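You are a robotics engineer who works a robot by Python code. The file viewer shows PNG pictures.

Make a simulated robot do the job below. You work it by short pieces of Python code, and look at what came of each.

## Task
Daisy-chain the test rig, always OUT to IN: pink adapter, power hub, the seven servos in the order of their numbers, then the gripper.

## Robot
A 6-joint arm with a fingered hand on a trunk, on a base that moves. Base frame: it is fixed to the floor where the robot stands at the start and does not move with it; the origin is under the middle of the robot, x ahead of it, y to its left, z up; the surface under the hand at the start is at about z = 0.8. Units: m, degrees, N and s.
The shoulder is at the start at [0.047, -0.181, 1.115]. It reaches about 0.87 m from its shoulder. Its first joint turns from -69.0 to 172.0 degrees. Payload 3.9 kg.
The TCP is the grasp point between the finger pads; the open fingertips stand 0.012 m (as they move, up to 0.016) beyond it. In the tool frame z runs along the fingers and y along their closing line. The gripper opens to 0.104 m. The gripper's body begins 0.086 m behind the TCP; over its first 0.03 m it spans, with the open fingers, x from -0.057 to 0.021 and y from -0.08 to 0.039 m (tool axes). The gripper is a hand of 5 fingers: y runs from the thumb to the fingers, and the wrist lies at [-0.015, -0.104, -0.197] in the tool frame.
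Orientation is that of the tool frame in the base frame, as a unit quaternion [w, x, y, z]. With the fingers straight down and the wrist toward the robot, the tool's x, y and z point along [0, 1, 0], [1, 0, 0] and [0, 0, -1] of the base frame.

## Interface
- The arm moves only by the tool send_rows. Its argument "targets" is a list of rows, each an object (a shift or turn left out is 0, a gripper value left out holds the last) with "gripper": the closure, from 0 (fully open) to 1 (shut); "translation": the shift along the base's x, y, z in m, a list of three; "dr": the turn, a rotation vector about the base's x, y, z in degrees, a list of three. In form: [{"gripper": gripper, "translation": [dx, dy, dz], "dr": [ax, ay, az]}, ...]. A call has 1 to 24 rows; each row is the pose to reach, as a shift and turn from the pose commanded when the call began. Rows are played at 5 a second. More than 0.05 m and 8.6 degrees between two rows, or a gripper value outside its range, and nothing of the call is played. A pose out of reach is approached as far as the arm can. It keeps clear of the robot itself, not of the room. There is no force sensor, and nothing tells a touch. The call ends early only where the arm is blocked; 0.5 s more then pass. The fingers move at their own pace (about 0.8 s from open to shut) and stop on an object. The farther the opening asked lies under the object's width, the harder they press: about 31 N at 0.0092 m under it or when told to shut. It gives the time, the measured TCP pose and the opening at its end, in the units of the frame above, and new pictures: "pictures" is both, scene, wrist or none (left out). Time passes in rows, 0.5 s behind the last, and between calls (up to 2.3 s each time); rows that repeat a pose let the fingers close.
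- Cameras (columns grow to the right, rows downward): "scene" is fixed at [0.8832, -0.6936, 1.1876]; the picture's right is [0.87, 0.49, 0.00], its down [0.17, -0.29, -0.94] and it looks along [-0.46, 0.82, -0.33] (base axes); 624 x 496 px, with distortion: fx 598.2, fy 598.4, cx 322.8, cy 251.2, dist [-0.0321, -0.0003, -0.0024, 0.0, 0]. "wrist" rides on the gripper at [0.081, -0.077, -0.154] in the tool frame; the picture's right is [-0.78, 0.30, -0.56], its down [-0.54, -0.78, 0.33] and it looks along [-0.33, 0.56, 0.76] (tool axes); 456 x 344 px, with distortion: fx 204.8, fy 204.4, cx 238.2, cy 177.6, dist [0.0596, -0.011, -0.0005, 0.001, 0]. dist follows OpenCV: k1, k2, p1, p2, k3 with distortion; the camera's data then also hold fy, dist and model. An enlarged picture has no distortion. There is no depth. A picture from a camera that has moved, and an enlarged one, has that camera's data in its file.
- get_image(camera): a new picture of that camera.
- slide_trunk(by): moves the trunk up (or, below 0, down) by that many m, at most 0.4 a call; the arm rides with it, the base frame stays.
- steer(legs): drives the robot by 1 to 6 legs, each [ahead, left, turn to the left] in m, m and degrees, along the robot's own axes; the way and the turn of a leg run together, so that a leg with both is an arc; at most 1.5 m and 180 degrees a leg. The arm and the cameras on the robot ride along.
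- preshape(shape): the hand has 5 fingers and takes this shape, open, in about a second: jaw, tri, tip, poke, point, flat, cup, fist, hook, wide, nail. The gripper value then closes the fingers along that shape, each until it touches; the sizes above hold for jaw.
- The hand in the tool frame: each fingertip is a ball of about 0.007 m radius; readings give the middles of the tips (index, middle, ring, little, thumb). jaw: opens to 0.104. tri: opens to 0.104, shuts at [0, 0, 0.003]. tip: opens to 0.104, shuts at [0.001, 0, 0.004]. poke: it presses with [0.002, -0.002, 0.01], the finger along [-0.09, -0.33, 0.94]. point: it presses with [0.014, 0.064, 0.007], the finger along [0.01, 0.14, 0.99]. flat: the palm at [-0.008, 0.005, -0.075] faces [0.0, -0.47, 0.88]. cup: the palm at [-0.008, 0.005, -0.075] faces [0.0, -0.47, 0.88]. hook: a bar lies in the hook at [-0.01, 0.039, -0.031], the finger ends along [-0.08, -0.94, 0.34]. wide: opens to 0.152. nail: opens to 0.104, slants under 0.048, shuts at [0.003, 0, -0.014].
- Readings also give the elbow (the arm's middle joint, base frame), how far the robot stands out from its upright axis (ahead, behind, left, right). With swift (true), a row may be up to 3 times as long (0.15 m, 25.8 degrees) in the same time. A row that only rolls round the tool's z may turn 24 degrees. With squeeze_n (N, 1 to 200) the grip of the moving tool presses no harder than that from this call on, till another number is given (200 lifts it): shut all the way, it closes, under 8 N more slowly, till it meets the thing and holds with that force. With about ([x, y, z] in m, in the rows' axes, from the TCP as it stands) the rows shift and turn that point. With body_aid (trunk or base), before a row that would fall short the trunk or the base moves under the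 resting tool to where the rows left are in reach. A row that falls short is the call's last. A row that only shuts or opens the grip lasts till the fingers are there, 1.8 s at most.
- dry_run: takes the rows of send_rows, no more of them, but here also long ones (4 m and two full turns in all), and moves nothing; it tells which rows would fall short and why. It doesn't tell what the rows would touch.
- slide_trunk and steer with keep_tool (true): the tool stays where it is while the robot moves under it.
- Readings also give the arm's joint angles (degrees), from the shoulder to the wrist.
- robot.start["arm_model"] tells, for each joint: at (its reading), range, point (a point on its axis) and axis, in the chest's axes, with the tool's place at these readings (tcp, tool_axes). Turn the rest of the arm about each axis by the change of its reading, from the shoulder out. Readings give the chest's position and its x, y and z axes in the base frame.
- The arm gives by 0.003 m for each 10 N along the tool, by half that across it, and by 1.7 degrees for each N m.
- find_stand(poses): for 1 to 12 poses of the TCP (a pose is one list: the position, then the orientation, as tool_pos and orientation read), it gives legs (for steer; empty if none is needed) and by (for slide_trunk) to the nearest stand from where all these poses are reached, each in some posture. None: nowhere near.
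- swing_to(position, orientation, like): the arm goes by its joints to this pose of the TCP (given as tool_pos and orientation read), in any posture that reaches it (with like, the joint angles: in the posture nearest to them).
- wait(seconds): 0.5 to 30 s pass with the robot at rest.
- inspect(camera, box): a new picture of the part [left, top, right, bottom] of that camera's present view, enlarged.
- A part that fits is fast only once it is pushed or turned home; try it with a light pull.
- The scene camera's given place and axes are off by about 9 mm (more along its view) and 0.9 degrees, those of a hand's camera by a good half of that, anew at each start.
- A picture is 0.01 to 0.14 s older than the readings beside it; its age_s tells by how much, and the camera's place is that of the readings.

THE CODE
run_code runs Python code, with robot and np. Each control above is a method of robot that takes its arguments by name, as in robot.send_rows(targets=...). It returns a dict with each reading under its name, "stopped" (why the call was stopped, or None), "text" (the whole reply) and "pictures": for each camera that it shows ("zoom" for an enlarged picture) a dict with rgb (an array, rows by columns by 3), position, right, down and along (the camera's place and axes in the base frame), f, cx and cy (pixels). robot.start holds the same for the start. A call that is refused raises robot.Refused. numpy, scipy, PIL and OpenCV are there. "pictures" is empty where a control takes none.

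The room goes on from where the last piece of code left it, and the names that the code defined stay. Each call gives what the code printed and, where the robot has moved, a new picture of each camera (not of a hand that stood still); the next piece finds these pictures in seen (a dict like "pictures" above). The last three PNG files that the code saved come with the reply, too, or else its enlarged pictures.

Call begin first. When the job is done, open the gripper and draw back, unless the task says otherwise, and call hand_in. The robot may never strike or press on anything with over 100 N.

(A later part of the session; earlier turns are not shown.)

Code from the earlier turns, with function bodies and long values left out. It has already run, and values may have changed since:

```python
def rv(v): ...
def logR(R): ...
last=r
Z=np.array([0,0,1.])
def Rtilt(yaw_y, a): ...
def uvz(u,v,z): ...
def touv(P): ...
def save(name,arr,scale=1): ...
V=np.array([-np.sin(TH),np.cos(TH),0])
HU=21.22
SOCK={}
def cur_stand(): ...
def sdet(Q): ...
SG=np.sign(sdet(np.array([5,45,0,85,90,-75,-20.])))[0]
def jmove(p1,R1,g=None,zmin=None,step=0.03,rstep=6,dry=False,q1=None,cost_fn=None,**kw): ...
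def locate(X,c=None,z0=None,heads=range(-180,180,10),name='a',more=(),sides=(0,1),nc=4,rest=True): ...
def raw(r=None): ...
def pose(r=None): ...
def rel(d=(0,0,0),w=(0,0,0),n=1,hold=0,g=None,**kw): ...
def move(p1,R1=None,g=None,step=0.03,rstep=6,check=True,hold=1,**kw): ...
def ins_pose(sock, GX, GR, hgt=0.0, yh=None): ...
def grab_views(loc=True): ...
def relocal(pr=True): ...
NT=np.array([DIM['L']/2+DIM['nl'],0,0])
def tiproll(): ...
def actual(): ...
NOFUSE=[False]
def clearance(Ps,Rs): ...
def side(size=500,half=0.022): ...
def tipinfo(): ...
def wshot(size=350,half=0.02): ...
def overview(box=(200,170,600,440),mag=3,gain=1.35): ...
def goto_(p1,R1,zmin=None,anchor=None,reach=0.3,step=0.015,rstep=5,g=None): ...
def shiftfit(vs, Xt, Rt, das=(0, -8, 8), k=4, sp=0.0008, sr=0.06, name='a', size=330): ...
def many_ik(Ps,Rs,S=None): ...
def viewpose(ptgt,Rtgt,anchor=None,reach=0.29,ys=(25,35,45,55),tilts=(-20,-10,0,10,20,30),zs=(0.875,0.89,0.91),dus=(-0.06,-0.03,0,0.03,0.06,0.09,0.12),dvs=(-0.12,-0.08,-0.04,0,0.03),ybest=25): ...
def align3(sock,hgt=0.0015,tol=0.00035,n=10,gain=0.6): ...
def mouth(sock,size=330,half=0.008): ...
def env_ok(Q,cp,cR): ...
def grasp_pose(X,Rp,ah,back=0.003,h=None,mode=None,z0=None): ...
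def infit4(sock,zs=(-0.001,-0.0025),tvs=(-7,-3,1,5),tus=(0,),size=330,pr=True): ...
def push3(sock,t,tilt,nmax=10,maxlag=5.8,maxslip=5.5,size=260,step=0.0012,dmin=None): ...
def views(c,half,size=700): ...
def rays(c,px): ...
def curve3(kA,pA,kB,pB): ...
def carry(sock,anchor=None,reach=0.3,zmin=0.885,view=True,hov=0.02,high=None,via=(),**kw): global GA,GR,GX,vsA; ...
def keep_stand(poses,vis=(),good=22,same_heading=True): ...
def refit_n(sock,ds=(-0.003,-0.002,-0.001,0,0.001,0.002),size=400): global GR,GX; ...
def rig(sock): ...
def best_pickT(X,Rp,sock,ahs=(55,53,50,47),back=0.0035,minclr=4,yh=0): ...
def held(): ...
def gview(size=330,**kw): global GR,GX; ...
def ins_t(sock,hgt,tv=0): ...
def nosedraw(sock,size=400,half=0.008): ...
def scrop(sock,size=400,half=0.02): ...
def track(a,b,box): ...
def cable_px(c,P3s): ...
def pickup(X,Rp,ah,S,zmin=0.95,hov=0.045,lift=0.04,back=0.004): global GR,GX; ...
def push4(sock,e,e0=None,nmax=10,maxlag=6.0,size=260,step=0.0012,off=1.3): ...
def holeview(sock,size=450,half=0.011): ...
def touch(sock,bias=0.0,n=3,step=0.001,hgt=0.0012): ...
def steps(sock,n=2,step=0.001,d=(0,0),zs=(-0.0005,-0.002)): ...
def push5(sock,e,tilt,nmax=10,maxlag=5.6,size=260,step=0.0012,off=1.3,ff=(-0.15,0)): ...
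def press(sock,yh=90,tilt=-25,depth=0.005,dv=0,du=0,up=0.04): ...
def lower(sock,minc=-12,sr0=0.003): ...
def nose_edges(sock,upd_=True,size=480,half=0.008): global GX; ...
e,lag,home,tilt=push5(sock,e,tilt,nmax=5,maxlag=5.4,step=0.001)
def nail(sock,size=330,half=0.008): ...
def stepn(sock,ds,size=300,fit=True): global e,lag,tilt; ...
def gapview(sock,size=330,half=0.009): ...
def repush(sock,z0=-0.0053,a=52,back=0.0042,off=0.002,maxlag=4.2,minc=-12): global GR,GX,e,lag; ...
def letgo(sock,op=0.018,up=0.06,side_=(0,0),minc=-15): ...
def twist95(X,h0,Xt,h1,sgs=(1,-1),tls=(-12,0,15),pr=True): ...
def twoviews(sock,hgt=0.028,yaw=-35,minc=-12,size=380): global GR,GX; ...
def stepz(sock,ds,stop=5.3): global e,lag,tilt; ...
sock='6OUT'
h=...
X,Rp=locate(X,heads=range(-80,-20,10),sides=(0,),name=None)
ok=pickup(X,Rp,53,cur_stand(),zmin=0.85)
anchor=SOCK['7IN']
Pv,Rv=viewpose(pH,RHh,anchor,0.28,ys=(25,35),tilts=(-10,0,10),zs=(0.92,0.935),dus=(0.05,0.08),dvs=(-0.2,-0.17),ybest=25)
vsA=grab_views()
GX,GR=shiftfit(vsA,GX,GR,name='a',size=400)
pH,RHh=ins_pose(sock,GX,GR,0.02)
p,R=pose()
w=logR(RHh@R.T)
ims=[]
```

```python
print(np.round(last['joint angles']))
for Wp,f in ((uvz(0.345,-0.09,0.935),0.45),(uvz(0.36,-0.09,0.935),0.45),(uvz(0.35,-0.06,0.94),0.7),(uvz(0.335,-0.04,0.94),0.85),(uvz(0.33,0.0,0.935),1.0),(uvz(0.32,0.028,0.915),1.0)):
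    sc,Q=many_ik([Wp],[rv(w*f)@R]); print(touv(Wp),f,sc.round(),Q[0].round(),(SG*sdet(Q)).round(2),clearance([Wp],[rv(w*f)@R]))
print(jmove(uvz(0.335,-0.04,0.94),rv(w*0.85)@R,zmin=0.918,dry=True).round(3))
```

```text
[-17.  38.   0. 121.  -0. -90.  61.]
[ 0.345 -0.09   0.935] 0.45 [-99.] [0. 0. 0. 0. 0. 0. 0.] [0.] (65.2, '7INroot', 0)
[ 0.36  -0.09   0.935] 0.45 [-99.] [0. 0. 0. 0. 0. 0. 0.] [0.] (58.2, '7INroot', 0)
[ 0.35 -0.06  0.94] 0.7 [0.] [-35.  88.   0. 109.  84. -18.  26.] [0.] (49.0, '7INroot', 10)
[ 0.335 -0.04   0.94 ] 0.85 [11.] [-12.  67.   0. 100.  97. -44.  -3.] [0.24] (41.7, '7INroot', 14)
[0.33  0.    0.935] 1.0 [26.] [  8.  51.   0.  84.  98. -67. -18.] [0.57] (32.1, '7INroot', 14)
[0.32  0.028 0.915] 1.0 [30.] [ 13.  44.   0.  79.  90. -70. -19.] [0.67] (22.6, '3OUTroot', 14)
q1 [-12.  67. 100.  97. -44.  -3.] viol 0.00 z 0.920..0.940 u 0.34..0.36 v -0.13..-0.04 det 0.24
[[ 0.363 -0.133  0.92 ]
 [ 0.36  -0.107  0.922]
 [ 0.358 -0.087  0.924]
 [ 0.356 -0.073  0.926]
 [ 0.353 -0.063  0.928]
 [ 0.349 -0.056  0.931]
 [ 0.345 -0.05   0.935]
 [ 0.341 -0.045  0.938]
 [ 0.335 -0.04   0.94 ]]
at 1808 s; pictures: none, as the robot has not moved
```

```python
ims=[]
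jmove(uvz(0.335,-0.04,0.94),rv(w*0.85)@R,zmin=0.918,step=0.012,rstep=4); print(tipinfo()); ims.append(overview((220,150,380,320),3))
for Wp,f in ((uvz(0.33,0.0,0.935),1.0),(uvz(0.322,0.028,0.915),1.0)):
    move(Wp,rv(w*f)@R,step=0.012,rstep=4,minc=-10); print(tipinfo()); ims.append(overview((220,150,380,320),3))
h=min(i.shape[0] for i in ims); save('b',np.hstack([i[:h] for i in ims])); save('a',np.hstack([side(450,0.035),wshot(450,0.035)]))
```

```text
idx [0.6, 11.6, 4.9] th [-0.7, -10.6, 2.8] d 22.3 w 4.4
idx [0.6, 11.6, 4.9] th [0.2, -12.2, 3.3] d 23.9 w 5.3
idx [0.6, 11.6, 4.9] th [0.2, -12.2, 3.3] d 23.9 w 5.3
at 1816 s; pictures: scene, wrist, b.png, a.png
```

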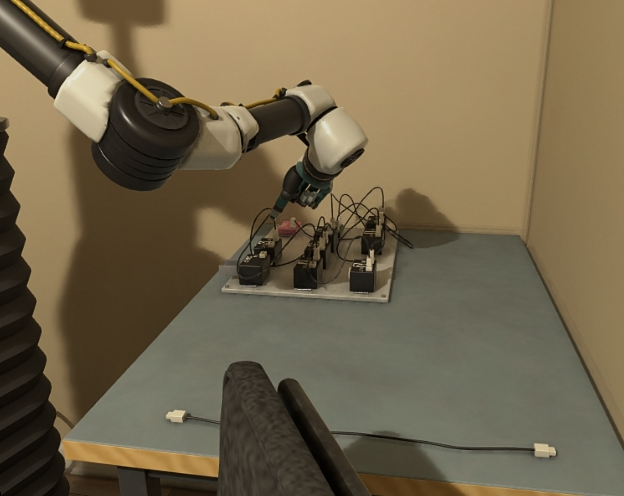

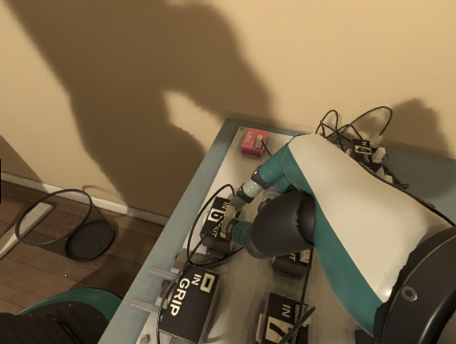

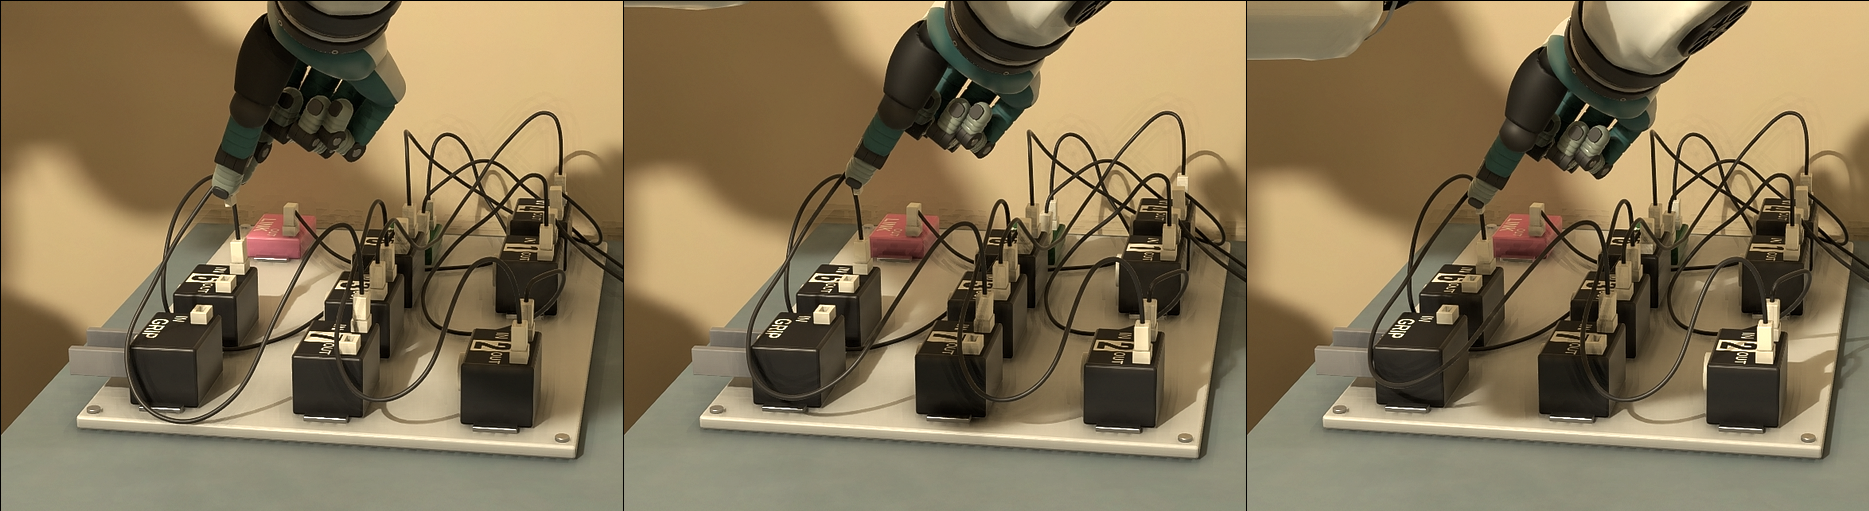

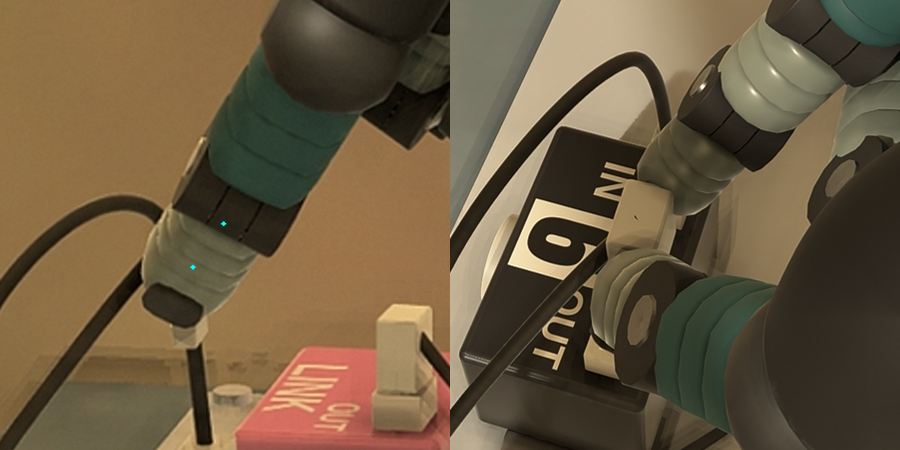

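```python
move(*ins_pose(sock,GX,GR,0.022),step=0.008,minc=-10); relocal(); vsC=grab_views(); X2,R2=shiftfit(vsC,GX,GR,name=None,sr=np.array([0.03,0.06,0.02]),das=(0,)); GX,GR=shiftfit(vsA+vsC,GX,GR,name='b',size=380); print(tiproll())
lower(sock,minc=-12)
```

```text
reloc [-1.1  0.6 -0. ] 5 0.07
reloc [-0. -0.  0.] 5 0.07
in hand [ 1.7 -2.3  7.7] W a 52.2 n.y -5.8 roll 3.8 pinch in plug [-3.   1.8  3.5] [(0.55, 23), (0.67, 45)]
in hand [ 1.6 -2.4  7.7] W a 52.0 n.y -6.2 roll 4.0 pinch in plug [-2.9  1.8  3.4] [(0.55, 24), (0.68, 45)]
in hand [ 1.6 -1.7  8.3] W a 52.5 n.y -4.4 roll 3.1 pinch in plug [-3.4  1.2  3.7] [(0.64, 102), (0.65, 45), (0.5, 26), (0.63, 45)]
in hand [ 1.6 -1.7  8.3] W a 52.6 n.y -4.2 roll 3.0 pinch in plug [-3.4  1.2  3.7] [(0.64, 102), (0.65, 46), (0.51, 26), (0.62, 46)]
tips d 23.9 roll 3.1 ny 1.7
reloc [ 0.8 -0.1  0.2] 5 0.09
idx [0.6, 11.6, 4.9] th [0.2, -12.2, 3.3] d 23.9 w 5.3
tip-sock [ 0.21 -0.62  7.36] tilt [-0.1 -0.1] yaw -0.2 [(0.66, 24), (0.68, 43)] loc 15 | vs rigid [ 0.2 -0.2 -0.1] tips d 23.9 roll 3.1 ny 1.7
in hand [ 1.4 -1.9  8.3] W a 52.7 n.y -4.2 roll 3.1 pinch in plug [-3.5  1.5  3.6] 
tip-sock [-0.67  0.37  4.53] tilt [-0.2 -0.1] yaw -0.1 [(0.62, 24), (0.66, 44)] loc 15 | vs rigid [ 0.  -0.   0.1] tips d 23.9 roll 3.1 ny 1.7
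in hand [ 1.5 -1.9  8.2] W a 52.8 n.y -4.2 roll 3.1 pinch in plug [-3.4  1.5  3.5]
at 1820 s; pictures: scene, wrist, b.png, a.png
```

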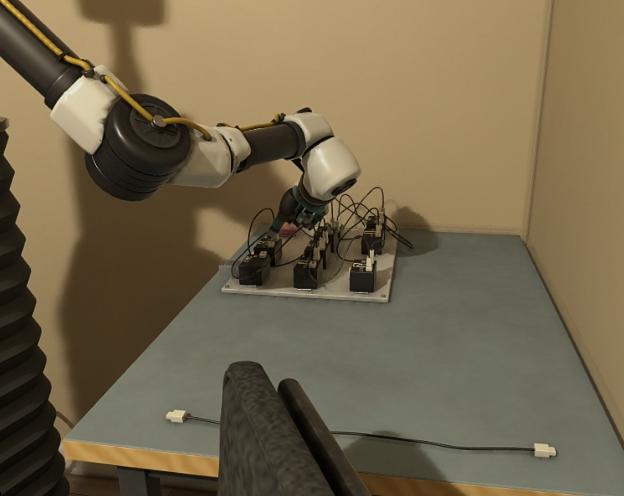

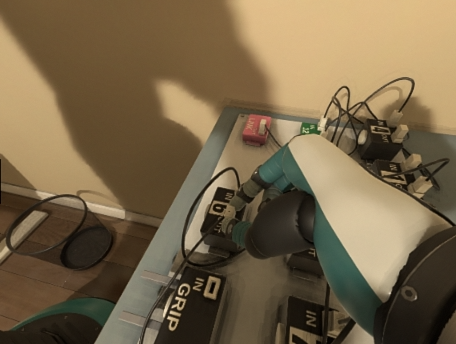

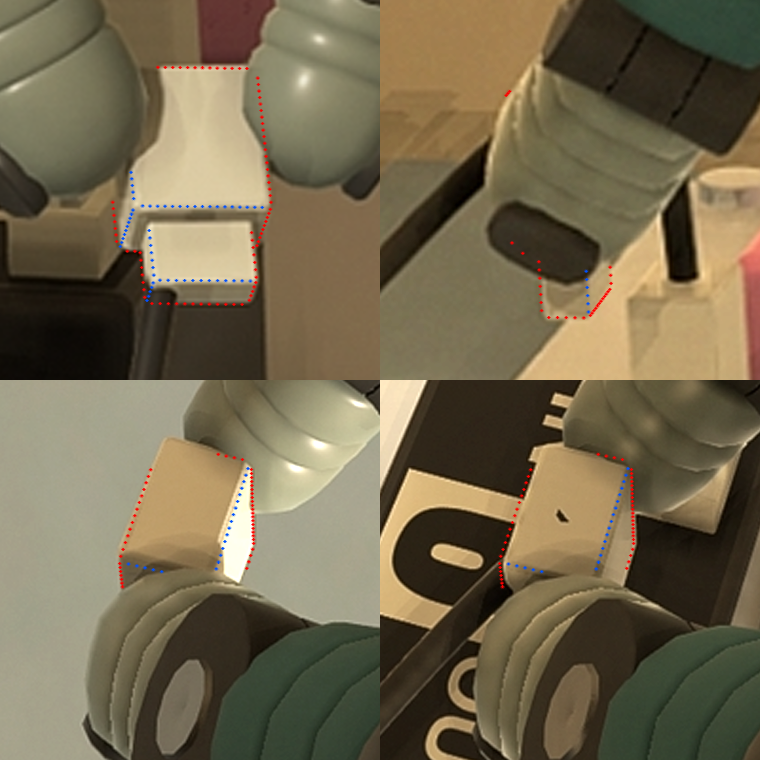

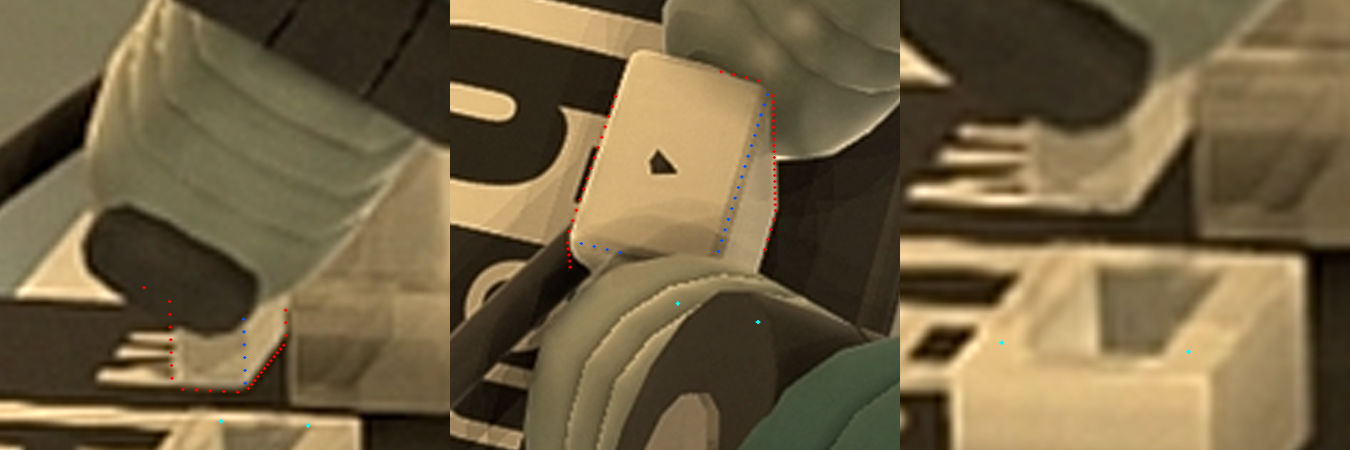

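```python
e,lag,t=touch(sock,0.0002)
```

```text
[-0.68  0.16  4.56]; [0.65 0.68 3.18]; [-0.59  0.34  1.13]; [0.19 0.26 1.7 ]; 
rigid [-0.4  0.5  0.6] lag [-0.5  0.2 -0.1] d 23.9 | fit [ 0.2  0.3 -0.7] tilt [ 3. -3.] yaw 0 [0.56, 0.68] 
rigid [-0.7  0.6 -0.5] lag [-1.   0.4 -0.1] d 23.9 | fit [0.2 0.2 0.4] tilt [2. 0.] yaw -0 [0.62, 0.65] 
rigid [ 0.4  0.6 -0.9] lag [-0.3  0.5  0.4] d 23.9 | fit [ 0.4 -0.1 -0.4] tilt [-0. -3.] yaw -0 [0.65, 0.67] 
rigid [ 0.9  0.7 -1.7] lag [0.4 0.8 0.6] d 21.5 | fit [ 0.4 -0.1 -0.4] tilt [-2.  0.] yaw 0 [0.64, 0.68]
at 1825 s; pictures: scene, wrist, a.png
```

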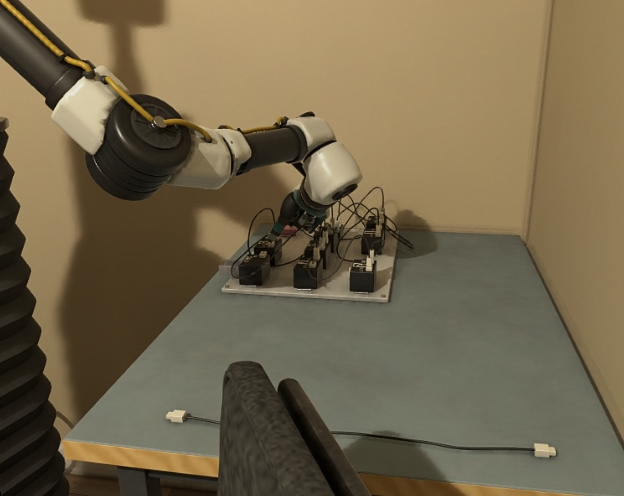

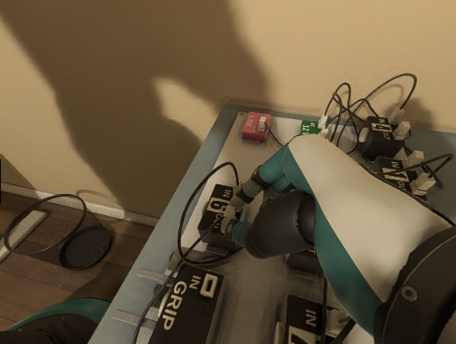

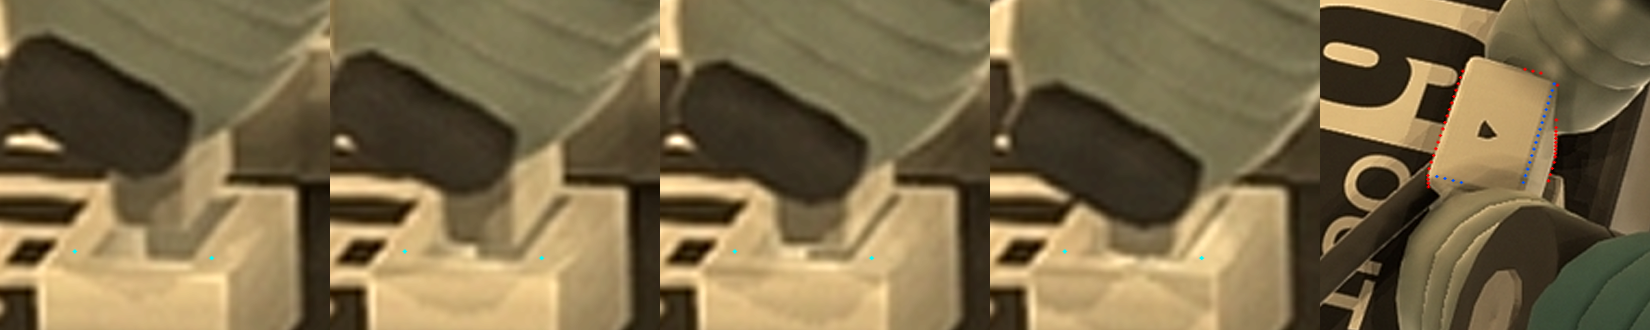

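```python
ck=stepz(sock,[(-0.5,-0.3,-0.8),(-0.2,-0.1,-1.0),(-0.1,0,-1.0)])
```

```text
rigid [ 0.5  0.2 -1.8] lag [0.5 0.5 1.3] d 22.8 | fit [ 0.3  0.  -0.7] tilt [-1.  4.] yaw -0 [0.59, 0.65] 
rigid [ 0.4  0.1 -1.9] lag [0.6 0.6 2.2] d 22.8 | fit [ 0.2 -0.2 -0.5] tilt [-1.  2.] yaw -1 [0.6, 0.64] 
rigid [ 0.4  0.  -2.3] lag [0.7 0.5 2.8] d 22.8 | fit [ 0.1 -0.1 -0.7] tilt [-1.  3.] yaw -1 [0.61, 0.65]
at 1827 s; pictures: scene, wrist, a.png
```

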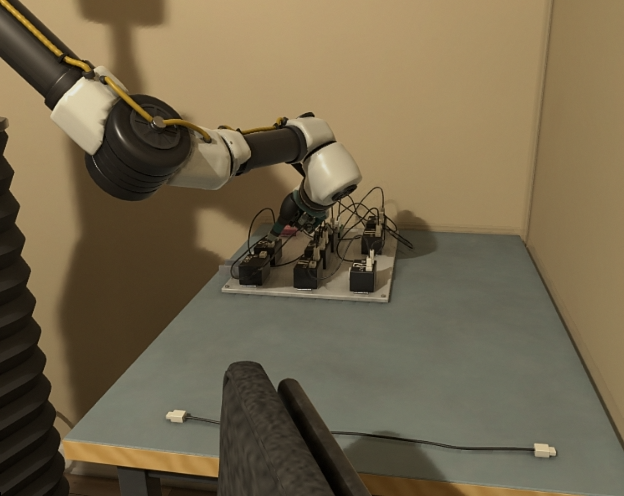

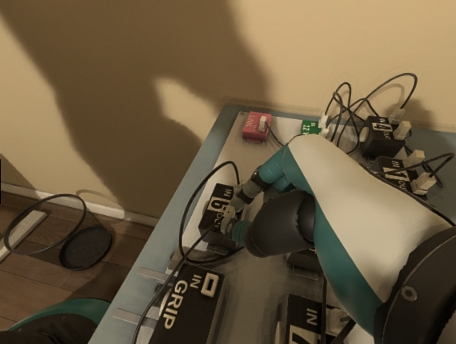

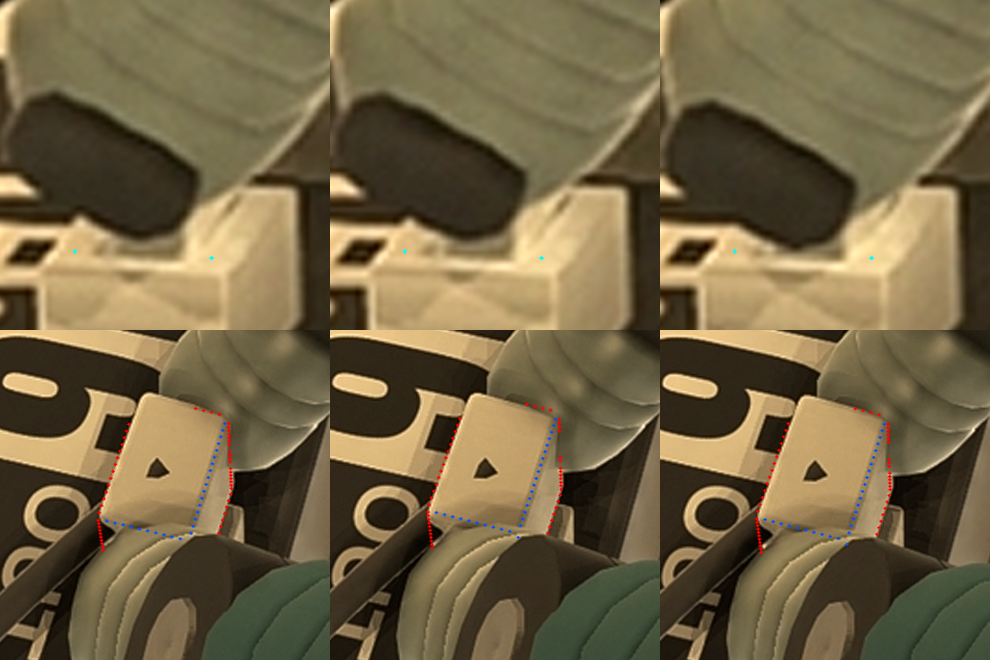

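```python
ck=stepz(sock,[(0.1,-0.6,2.2),(0,-0.6,0.9),(0,-0.2,0.4),(0,0.3,-0.9),(0,0.3,-0.9)])
```

```text
rigid [ 0.2 -0.5 -1.9] lag [0.4 0.6 1. ] d 22.8 | fit [ 0.1 -0.1 -0.5] tilt [-1.  4.] yaw -1 [0.58, 0.64] 
rigid [-0.2 -1.2 -1.7] lag [0.1 0.5 0.3] d 20.8 | fit [-0.1 -0.1 -0.5] tilt [-1.  0.] yaw -0 [0.61, 0.61] 
rigid [-0.7 -1.7 -1.3] lag [-0.4  0.2  0.3] d 21.4 | fit [-0.2 -0.1 -0.4] tilt [0. 0.] yaw -0 [0.61, 0.61] 
rigid [-0.3 -1.3 -1.6] lag [-0.   0.3  0.9] d 20.8 | fit [-0.2  0.1 -0.3] tilt [-1.  4.] yaw -1 [0.65, 0.58] 
rigid [ 0.4 -1.  -2.1] lag [0.7 0.3 1.3] d 20.8 | fit [-0.1 -0.1 -0.5] tilt [-2. -3.] yaw -1 [0.67, 0.56]
at 1831 s; pictures: scene, wrist, a.png
```

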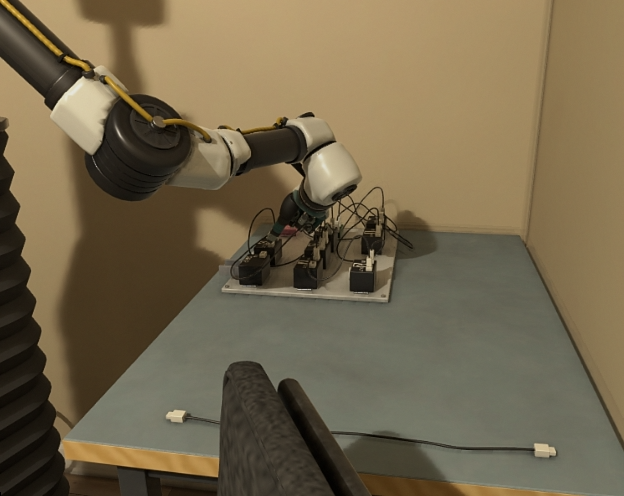

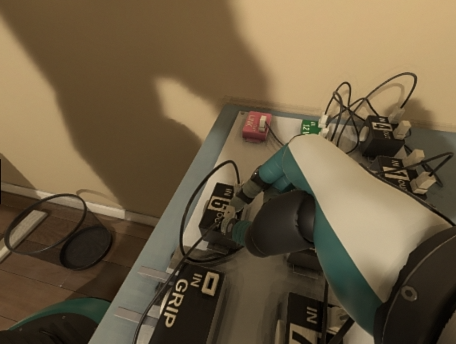

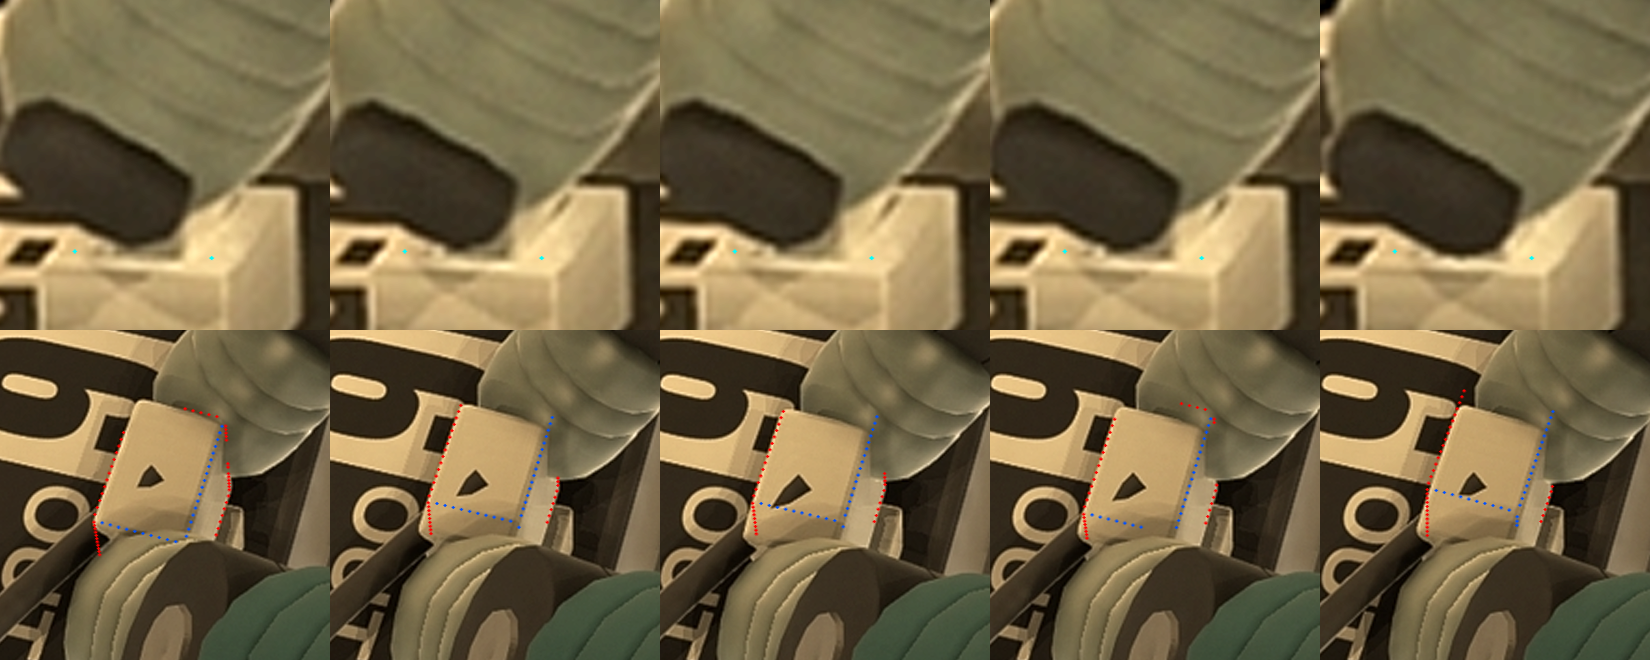

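```python
def stepz(sock,ds,stop=5.3,tvs=(-6,-3,0,3,6,9)):
    global e,lag,tilt
    ims=[]; click=False
    for d in ds:
        ep=e.copy(); rel(uvz(*d)/1000,n=2,hold=1); p,R=actual(); zr=touv(p+R@(GX+GR@NT)-SOCK[sock])[2]*1000
        im,e,lag,t,tilt,dd=infit4(sock,zs=sorted({max(min(zr+x,-0.5),-6)/1000 for x in (1.0,2.2)}),tvs=tvs,size=330,pr=2); ims.append(np.vstack([mouth(sock),im[330:]]))
        if ep[2]-e[2]>1.6 and e[2]<-5.5: click=True; print('click'); break
        if lag[2]>stop or dd<18.5: break
    save('a',np.hstack(ims[-5:])); return click
ck=stepz(sock,[(-0.2,0.4,-0.8),(-0.1,0.5,-0.8),(0,0.4,-0.6)])
```

```text
rigid [ 0.3 -0.9 -2.3] lag [ 0.7 -0.   1.9] d 20.8 | fit [-0.   0.1 -0.3] tilt [-2.  9.] yaw -1 [0.65, 0.66] [(21, 9, np.float64(-0.3)), (20, 7, np.float64(-0.6)), (19, 9, np.float64(-0.6))]
rigid [ 0.3 -0.8 -2.7] lag [ 0.9 -0.4  2.3] d 21.9 | fit [ 0.1  0.1 -0.4] tilt [-2.  9.] yaw -1 [0.62, 0.63] [(20, 9, np.float64(-0.4)), (20, 7, np.float64(-0.7)), (19, 4, np.float64(-1.6))]
rigid [ 0.4 -0.3 -2.8] lag [ 0.9 -0.4  2.8] d 21.4 | fit [ 0.1  0.  -0.4] tilt [-1.  8.] yaw -1 [0.62, 0.65] [(22, 8, np.float64(-0.4)), (22, 7, np.float64(-0.7)), (21, 4, np.float64(-1.1))]
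at 1833 s; pictures: scene, wrist, a.png
```

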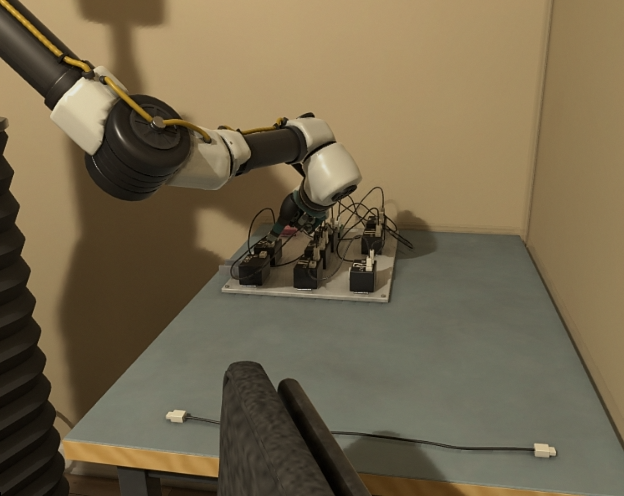

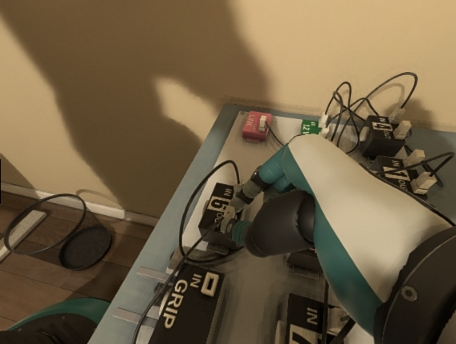

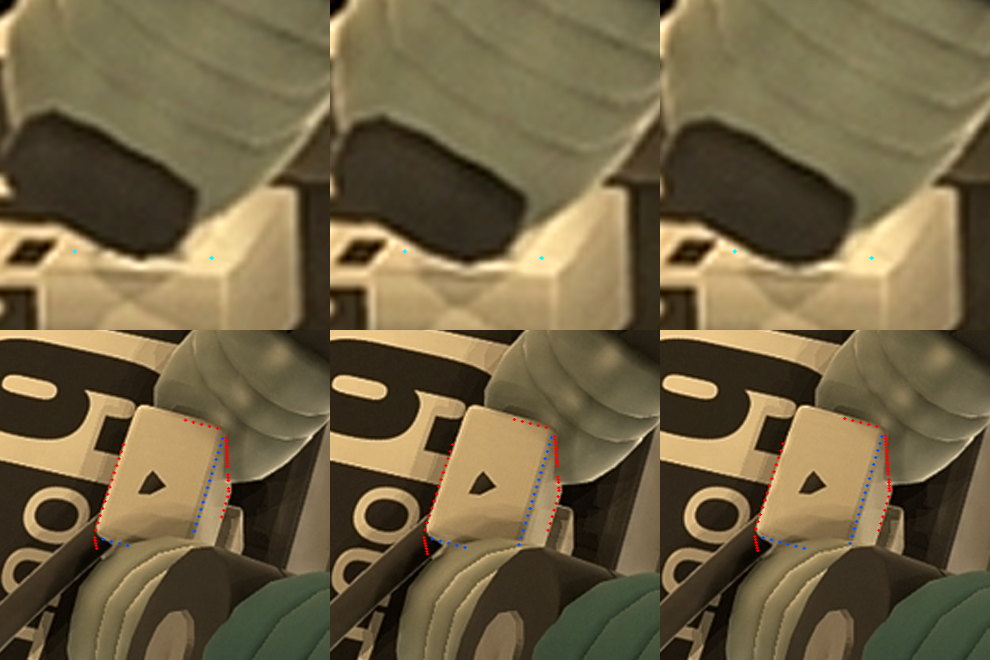

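```python
ims=[]
for d in ((0.3,0,2.5),(0,0,1.2),(0,0,1.2),(0,0,1.5)):
    rel(uvz(*d)/1000,n=2,hold=1); ims.append(mouth(sock)); rig(sock)
save('b',np.hstack(ims)); rel(0.008*Z,n=2,hold=1); NOFUSE[0]=False; relocal(); relocal()
P,R=ins_pose(sock,GX,GR,0.016); c=P+R@GX
for yw in (-25,-35): Q=rv(np.radians(yw)*Z); print(clearance([P,c+Q@(P-c)],[R,Q@R]),many_ik([c+Q@(P-c)],[Q@R])[0])
vsB,vsC=twoviews(sock,hgt=0.016,yaw=-30)
```

```text
rigid [ 0.1 -0.3 -2.2] lag [ 0.3 -0.3  0.9] idx [2.0, 8.7, 4.6] th [-0.1, -12.6, 3.8] d 21.4 w 2.9 raw [-0.5 -0.7 -0.4]
rigid [-0.6 -0.5 -1.6] lag [-0.3 -0.5  0.3] idx [0.9, 9.0, 4.3] th [-0.1, -12.6, 3.8] d 21.6 w 3.3 raw [ 0.4 -0.5 -0.6]
rigid [-1.2 -0.5 -1.1] lag [-1.  -0.6 -0.4] idx [0.9, 9.0, 4.3] th [-0.7, -12.6, 3.8] d 21.7 w 3.1 raw [-0.5  0.2  0.7]
rigid [-0.6 -0.2  0.3] lag [-0.3 -0.2 -0.5] idx [0.9, 9.0, 4.3] th [-0.7, -12.6, 3.8] d 21.7 w 3.1 raw [ 0.1 -0.6 -0.7]
reloc [-0.6  0.  -0.5] 13 0.07
reloc [-0. -0.  0.] 13 0.06
(8.2, '3OUTroot', 16) [20.4118]
(8.2, '3OUTroot', 16) [18.8468]
reloc [ 1.3 -0.7 -0.6] 11 0.18
reloc [-0. -0. -0.] 11 0.17
in hand [ 1.5 -3.   7.5] W a 51.3 n.y 2.5 roll 6.5 pinch in plug [-2.5  2.7  3.4] [(0.57, 59), (0.68, 40)]
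in hand [ 1.5 -3.   7.5] W a 51.3 n.y 2.5 roll 6.5 pinch in plug [-2.5  2.7  3.4] [(0.57, 59), (0.68, 40)]
reloc [-0.6  1.3  0. ] 5 0.06
reloc [-0.  -0.  -0.1] 5 0.03
in hand [ 1.3 -3.1  7.6] W a 53.0 n.y 2.9 roll 5.8 pinch in plug [-2.8  3.   3.3] [(0.62, 24), (0.67, 40)]
in hand [ 1.3 -3.   7.7] W a 53.3 n.y 3.4 roll 5.4 pinch in plug [-2.8  2.8  3.2] [(0.63, 24), (0.67, 39)]
in hand [ 1.4 -3.   7.5] W a 52.6 n.y 2.9 roll 5.8 pinch in plug [-2.6  2.8  3.3] [(0.54, 60), (0.68, 41), (0.59, 24), (0.66, 41)]
in hand [ 1.4 -3.   7.5] W a 52.4 n.y 2.8 roll 5.9 pinch in plug [-2.6  2.8  3.3] [(0.55, 59), (0.67, 40), (0.62, 24), (0.66, 40)]
tips d 21.7 roll 4.2 ny -1.3
at 1841 s; pictures: scene, wrist, b.png, a.png
```

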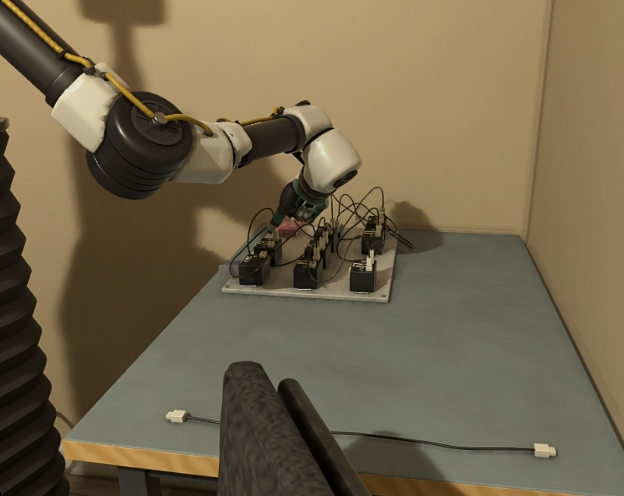

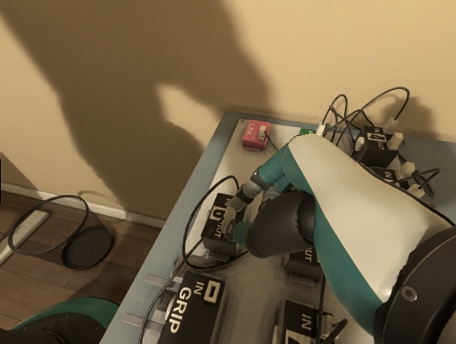

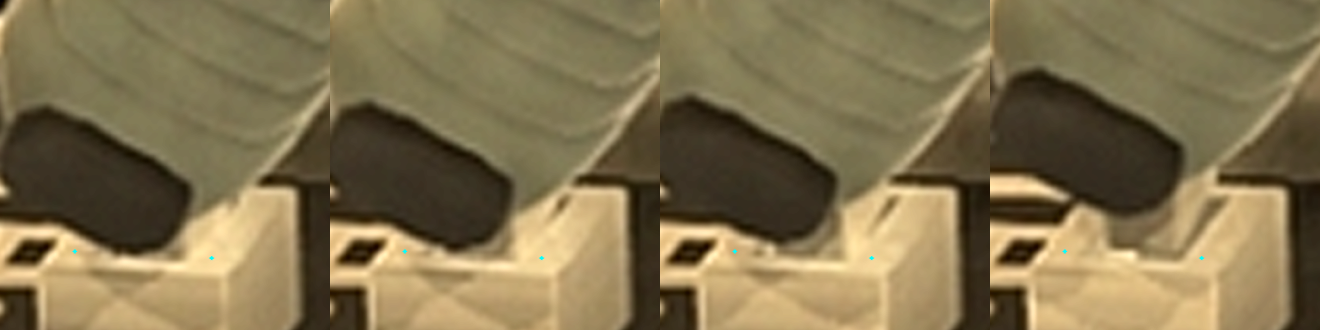

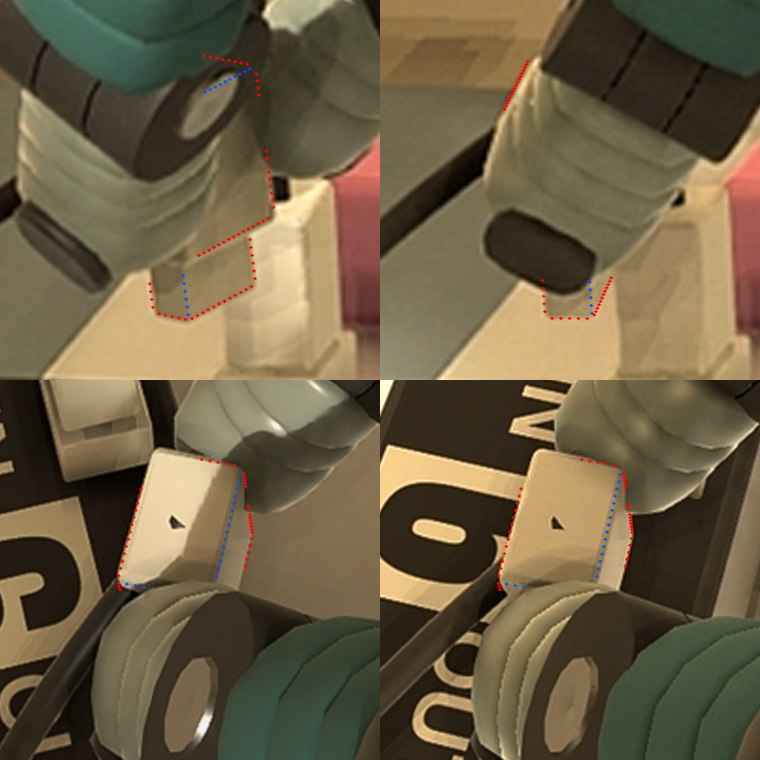

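```python
lower(sock,minc=-12)
def touch2(sock,bias=0.0,n=4,step=0.0007,hgt=0.0011):
    global e,lag,tilt
    NOFUSE[0]=False; S0=SOCK[sock].copy(); SOCK[sock]=S0+bias*V
    try: e=align3(sock,hgt,tol=0.0003)
    finally: SOCK[sock]=S0
    ims=[mouth(sock)]; NOFUSE[0]=True; e=e*1000; e[1]+=bias*1000
    for k in range(n):
        if e[2]>0.0: c=uvz(np.clip(0.5*e[0],-.3,.3),np.clip(0.5*(e[1]-bias*1000),-.3,.3),0)/1000
        else: c=0*Z
        rel(-step*Z-c,n=2,hold=1); im,e,lag,t,tilt,dd=infit4(sock,zs=(0.0005,-0.001),tvs=(-3,0,3),size=330); ims.append(mouth(sock))
        if e[2]<-1.0 or lag[2]>1.3: break
    save('b',np.hstack(ims[-5:]))
touch2(sock,-0.0001)
```

```text
reloc [-0.3  0.2  1. ] 16 0.12
idx [0.9, 9.0, 4.3] th [-0.7, -12.6, 3.8] d 21.7 w 3.1
tip-sock [-0.96  0.35  6.3 ] tilt [-0.6 -0.1] yaw -0.2 [(0.61, 27), (0.69, 37)] loc 13 | vs rigid [-0.2  0.1 -0.7] tips d 21.7 roll 4.2 ny -1.3
in hand [ 1.  -2.8  8.2] W a 52.7 n.y 2.7 roll 5.9 pinch in plug [-3.4  2.7  3.4] 
tip-sock [-0.27  0.54  3.66] tilt [-0.1  0.1] yaw 0.2 [(0.51, 31), (0.69, 37)] loc 18 | vs rigid [-0.1  0.2 -0.4] tips d 21.7 roll 4.2 ny -1.2
in hand [ 0.9 -2.7  8.5] W a 52.9 n.y 2.7 roll 5.9 pinch in plug [-3.7  2.5  3.5] 
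[-0.26  0.63  3.7 ]; [ 0.34 -0.2   1.74]; [ 0.55 -0.2   1.84]; [ 0.06 -0.24  1.27]; 
rigid [-0.8 -0.3  0.7] lag [-0.8 -0.1  0.1] d 22.0 | fit [ 0.1  0.  -0.6] tilt [ 3. -3.] yaw -0 [0.49, 0.72] 
rigid [-0.2 -0.1  0.3] lag [-0.5 -0.   0.4] d 22.0 | fit [ 0.   0.1 -0.7] tilt [ 1. -3.] yaw -0 [0.49, 0.74] 
rigid [ 0.1 -0.1 -0.1] lag [-0.4  0.   0.7] d 22.0 | fit [ 0.1 -0.2 -0.5] tilt [ 1. -3.] yaw 0 [0.48, 0.74] 
rigid [ 0.4 -0.  -0.3] lag [-0.   0.1  1.2] d 22.0 | fit [ 0.3 -0.  -0.4] tilt [-0. -1.] yaw 1 [0.48, 0.71]
at 1848 s; pictures: scene, wrist, a.png, b.png
```

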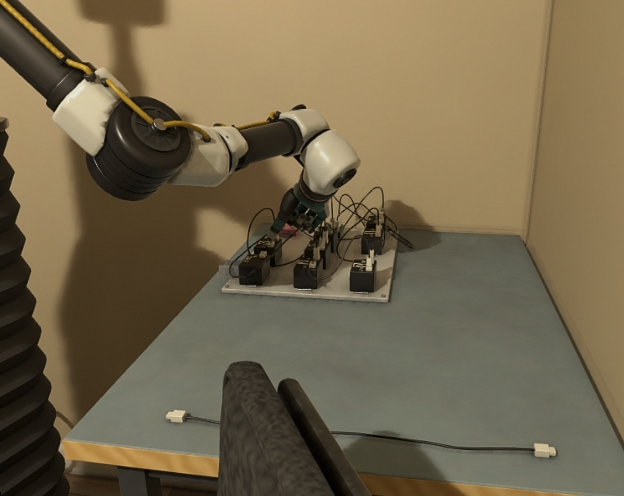

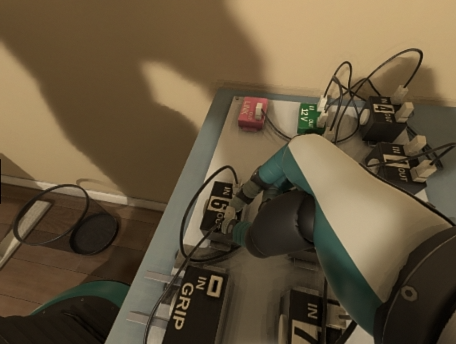

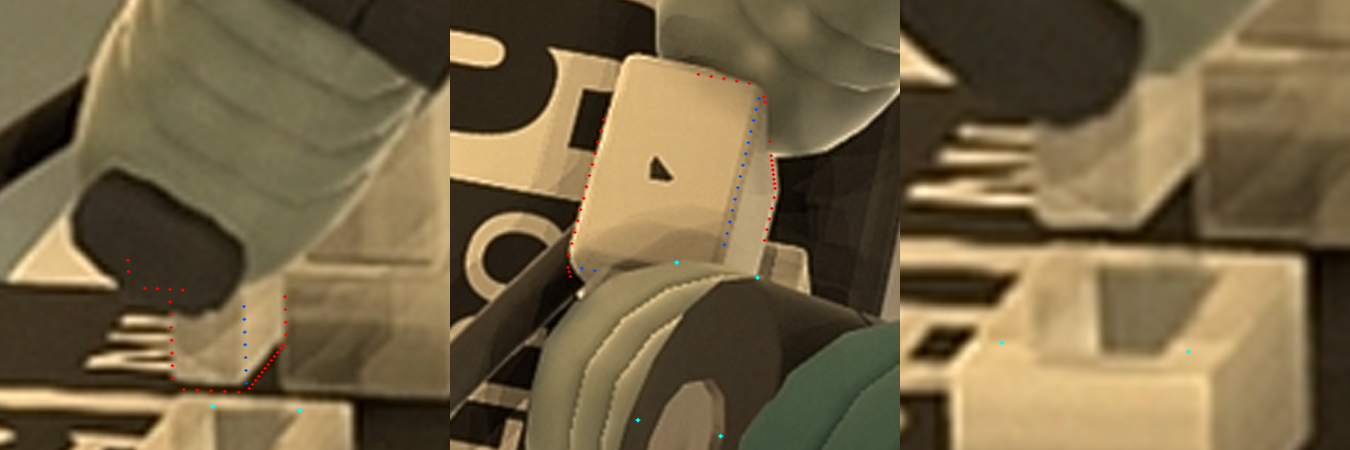

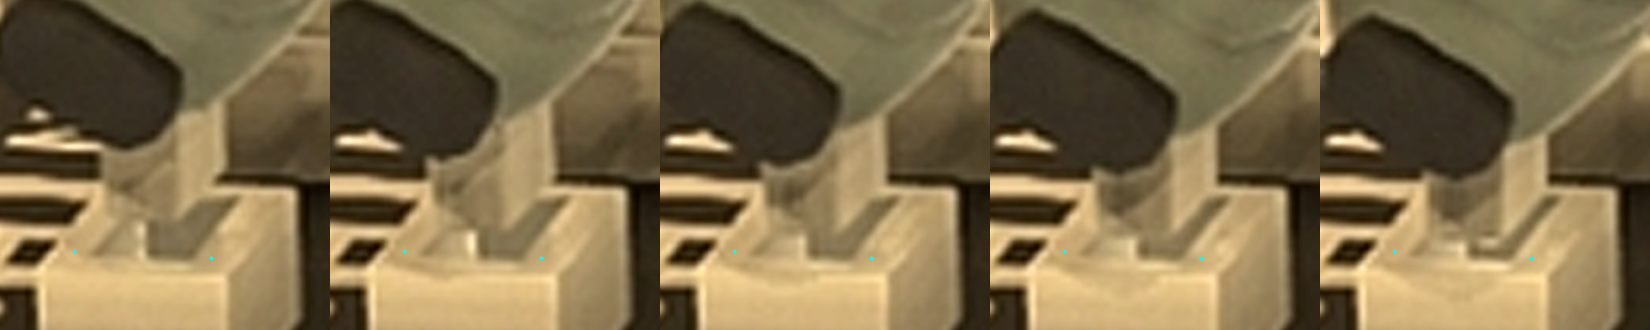

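```python
GX=GX-0.0006*GR[:,0]+np.array([0,-0.0002,0])
ck=stepz(sock,[(-0.1,0.1,-0.7),(-0.1,0,-0.7),(-0.1,0,-0.7)],stop=2.2)
```

```text
rigid [-0.2 -0.2 -1. ] lag [-0.5 -0.   0.6] d 21.9 | fit [-0.   0.2 -0.2] tilt [-1.  2.] yaw -0 [0.52, 0.68] [(23, 2, np.float64(-0.2)), (21, -3, np.float64(-1.0)), (20, 0, np.float64(-0.8))]
rigid [ 0.2 -0.1 -0.9] lag [0.  0.1 1.4] d 22.1 | fit [-0.  -0.1 -0.5] tilt [-1. -3.] yaw -0 [0.6, 0.65] [(22, -3, np.float64(-0.5)), (21, 0, np.float64(-0.4)), (21, -6, np.float64(-0.7))]
rigid [-0.   0.  -1.3] lag [-0.2  0.2  1.8] d 22.4 | fit [-0.1  0.1 -0.6] tilt [ 0. -2.] yaw -1 [0.56, 0.65] [(22, -2, np.float64(-0.6)), (20, 2, np.float64(-0.2)), (20, 0, np.float64(-0.4))]
at 1851 s; pictures: scene, wrist, a.png
```

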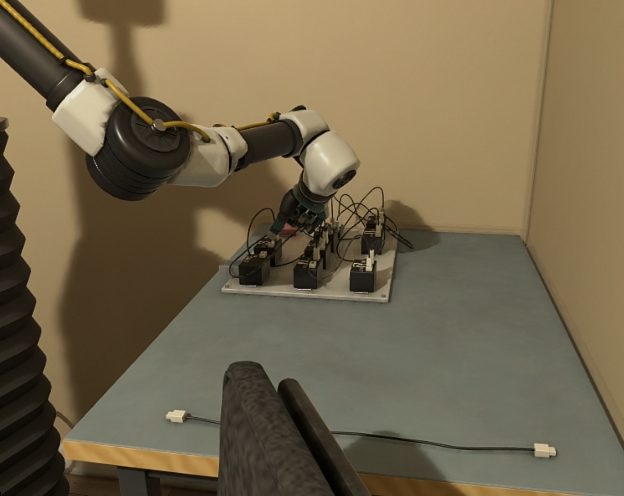

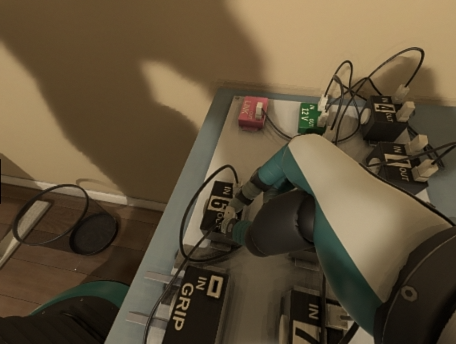

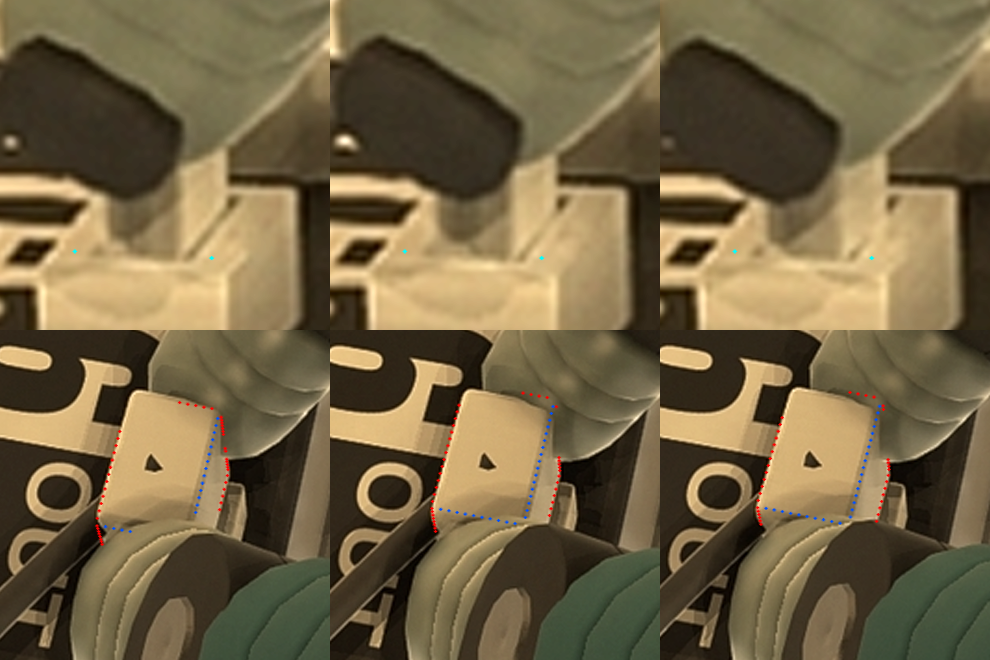

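```python
ck=stepz(sock,[(0,0.05,-0.9)]*3,stop=4.0)
```

```text
rigid [-0.1  0.2 -1.9] lag [-0.3  0.3  2. ] d 22.4 | fit [ 0.  -0.3 -0.5] tilt [ 1. -1.] yaw -1 [0.56, 0.65] [(21, -1, np.float64(-0.5)), (20, -2, np.float64(-0.6)), (20, -1, np.float64(-0.5))]
rigid [-0.1  0.2 -2.3] lag [-0.2  0.3  2.5] d 22.4 | fit [ 0.  -0.4 -0.5] tilt [ 0. -1.] yaw -1 [0.55, 0.64] [(21, -1, np.float64(-0.5)), (20, -3, np.float64(-0.6)), (19, 0, np.float64(-0.7))]
rigid [ 0.1 -0.1 -3. ] lag [-0.  -0.1  2.7] d 22.4 | fit [ 0.2 -0.3 -0.8] tilt [ 0. -0.] yaw -0 [0.48, 0.65] [(19, 0, np.float64(-0.8)), (19, 0, np.float64(-1.8)), (19, -2, np.float64(-0.7))]
at 1854 s; pictures: scene, wrist, a.png
```

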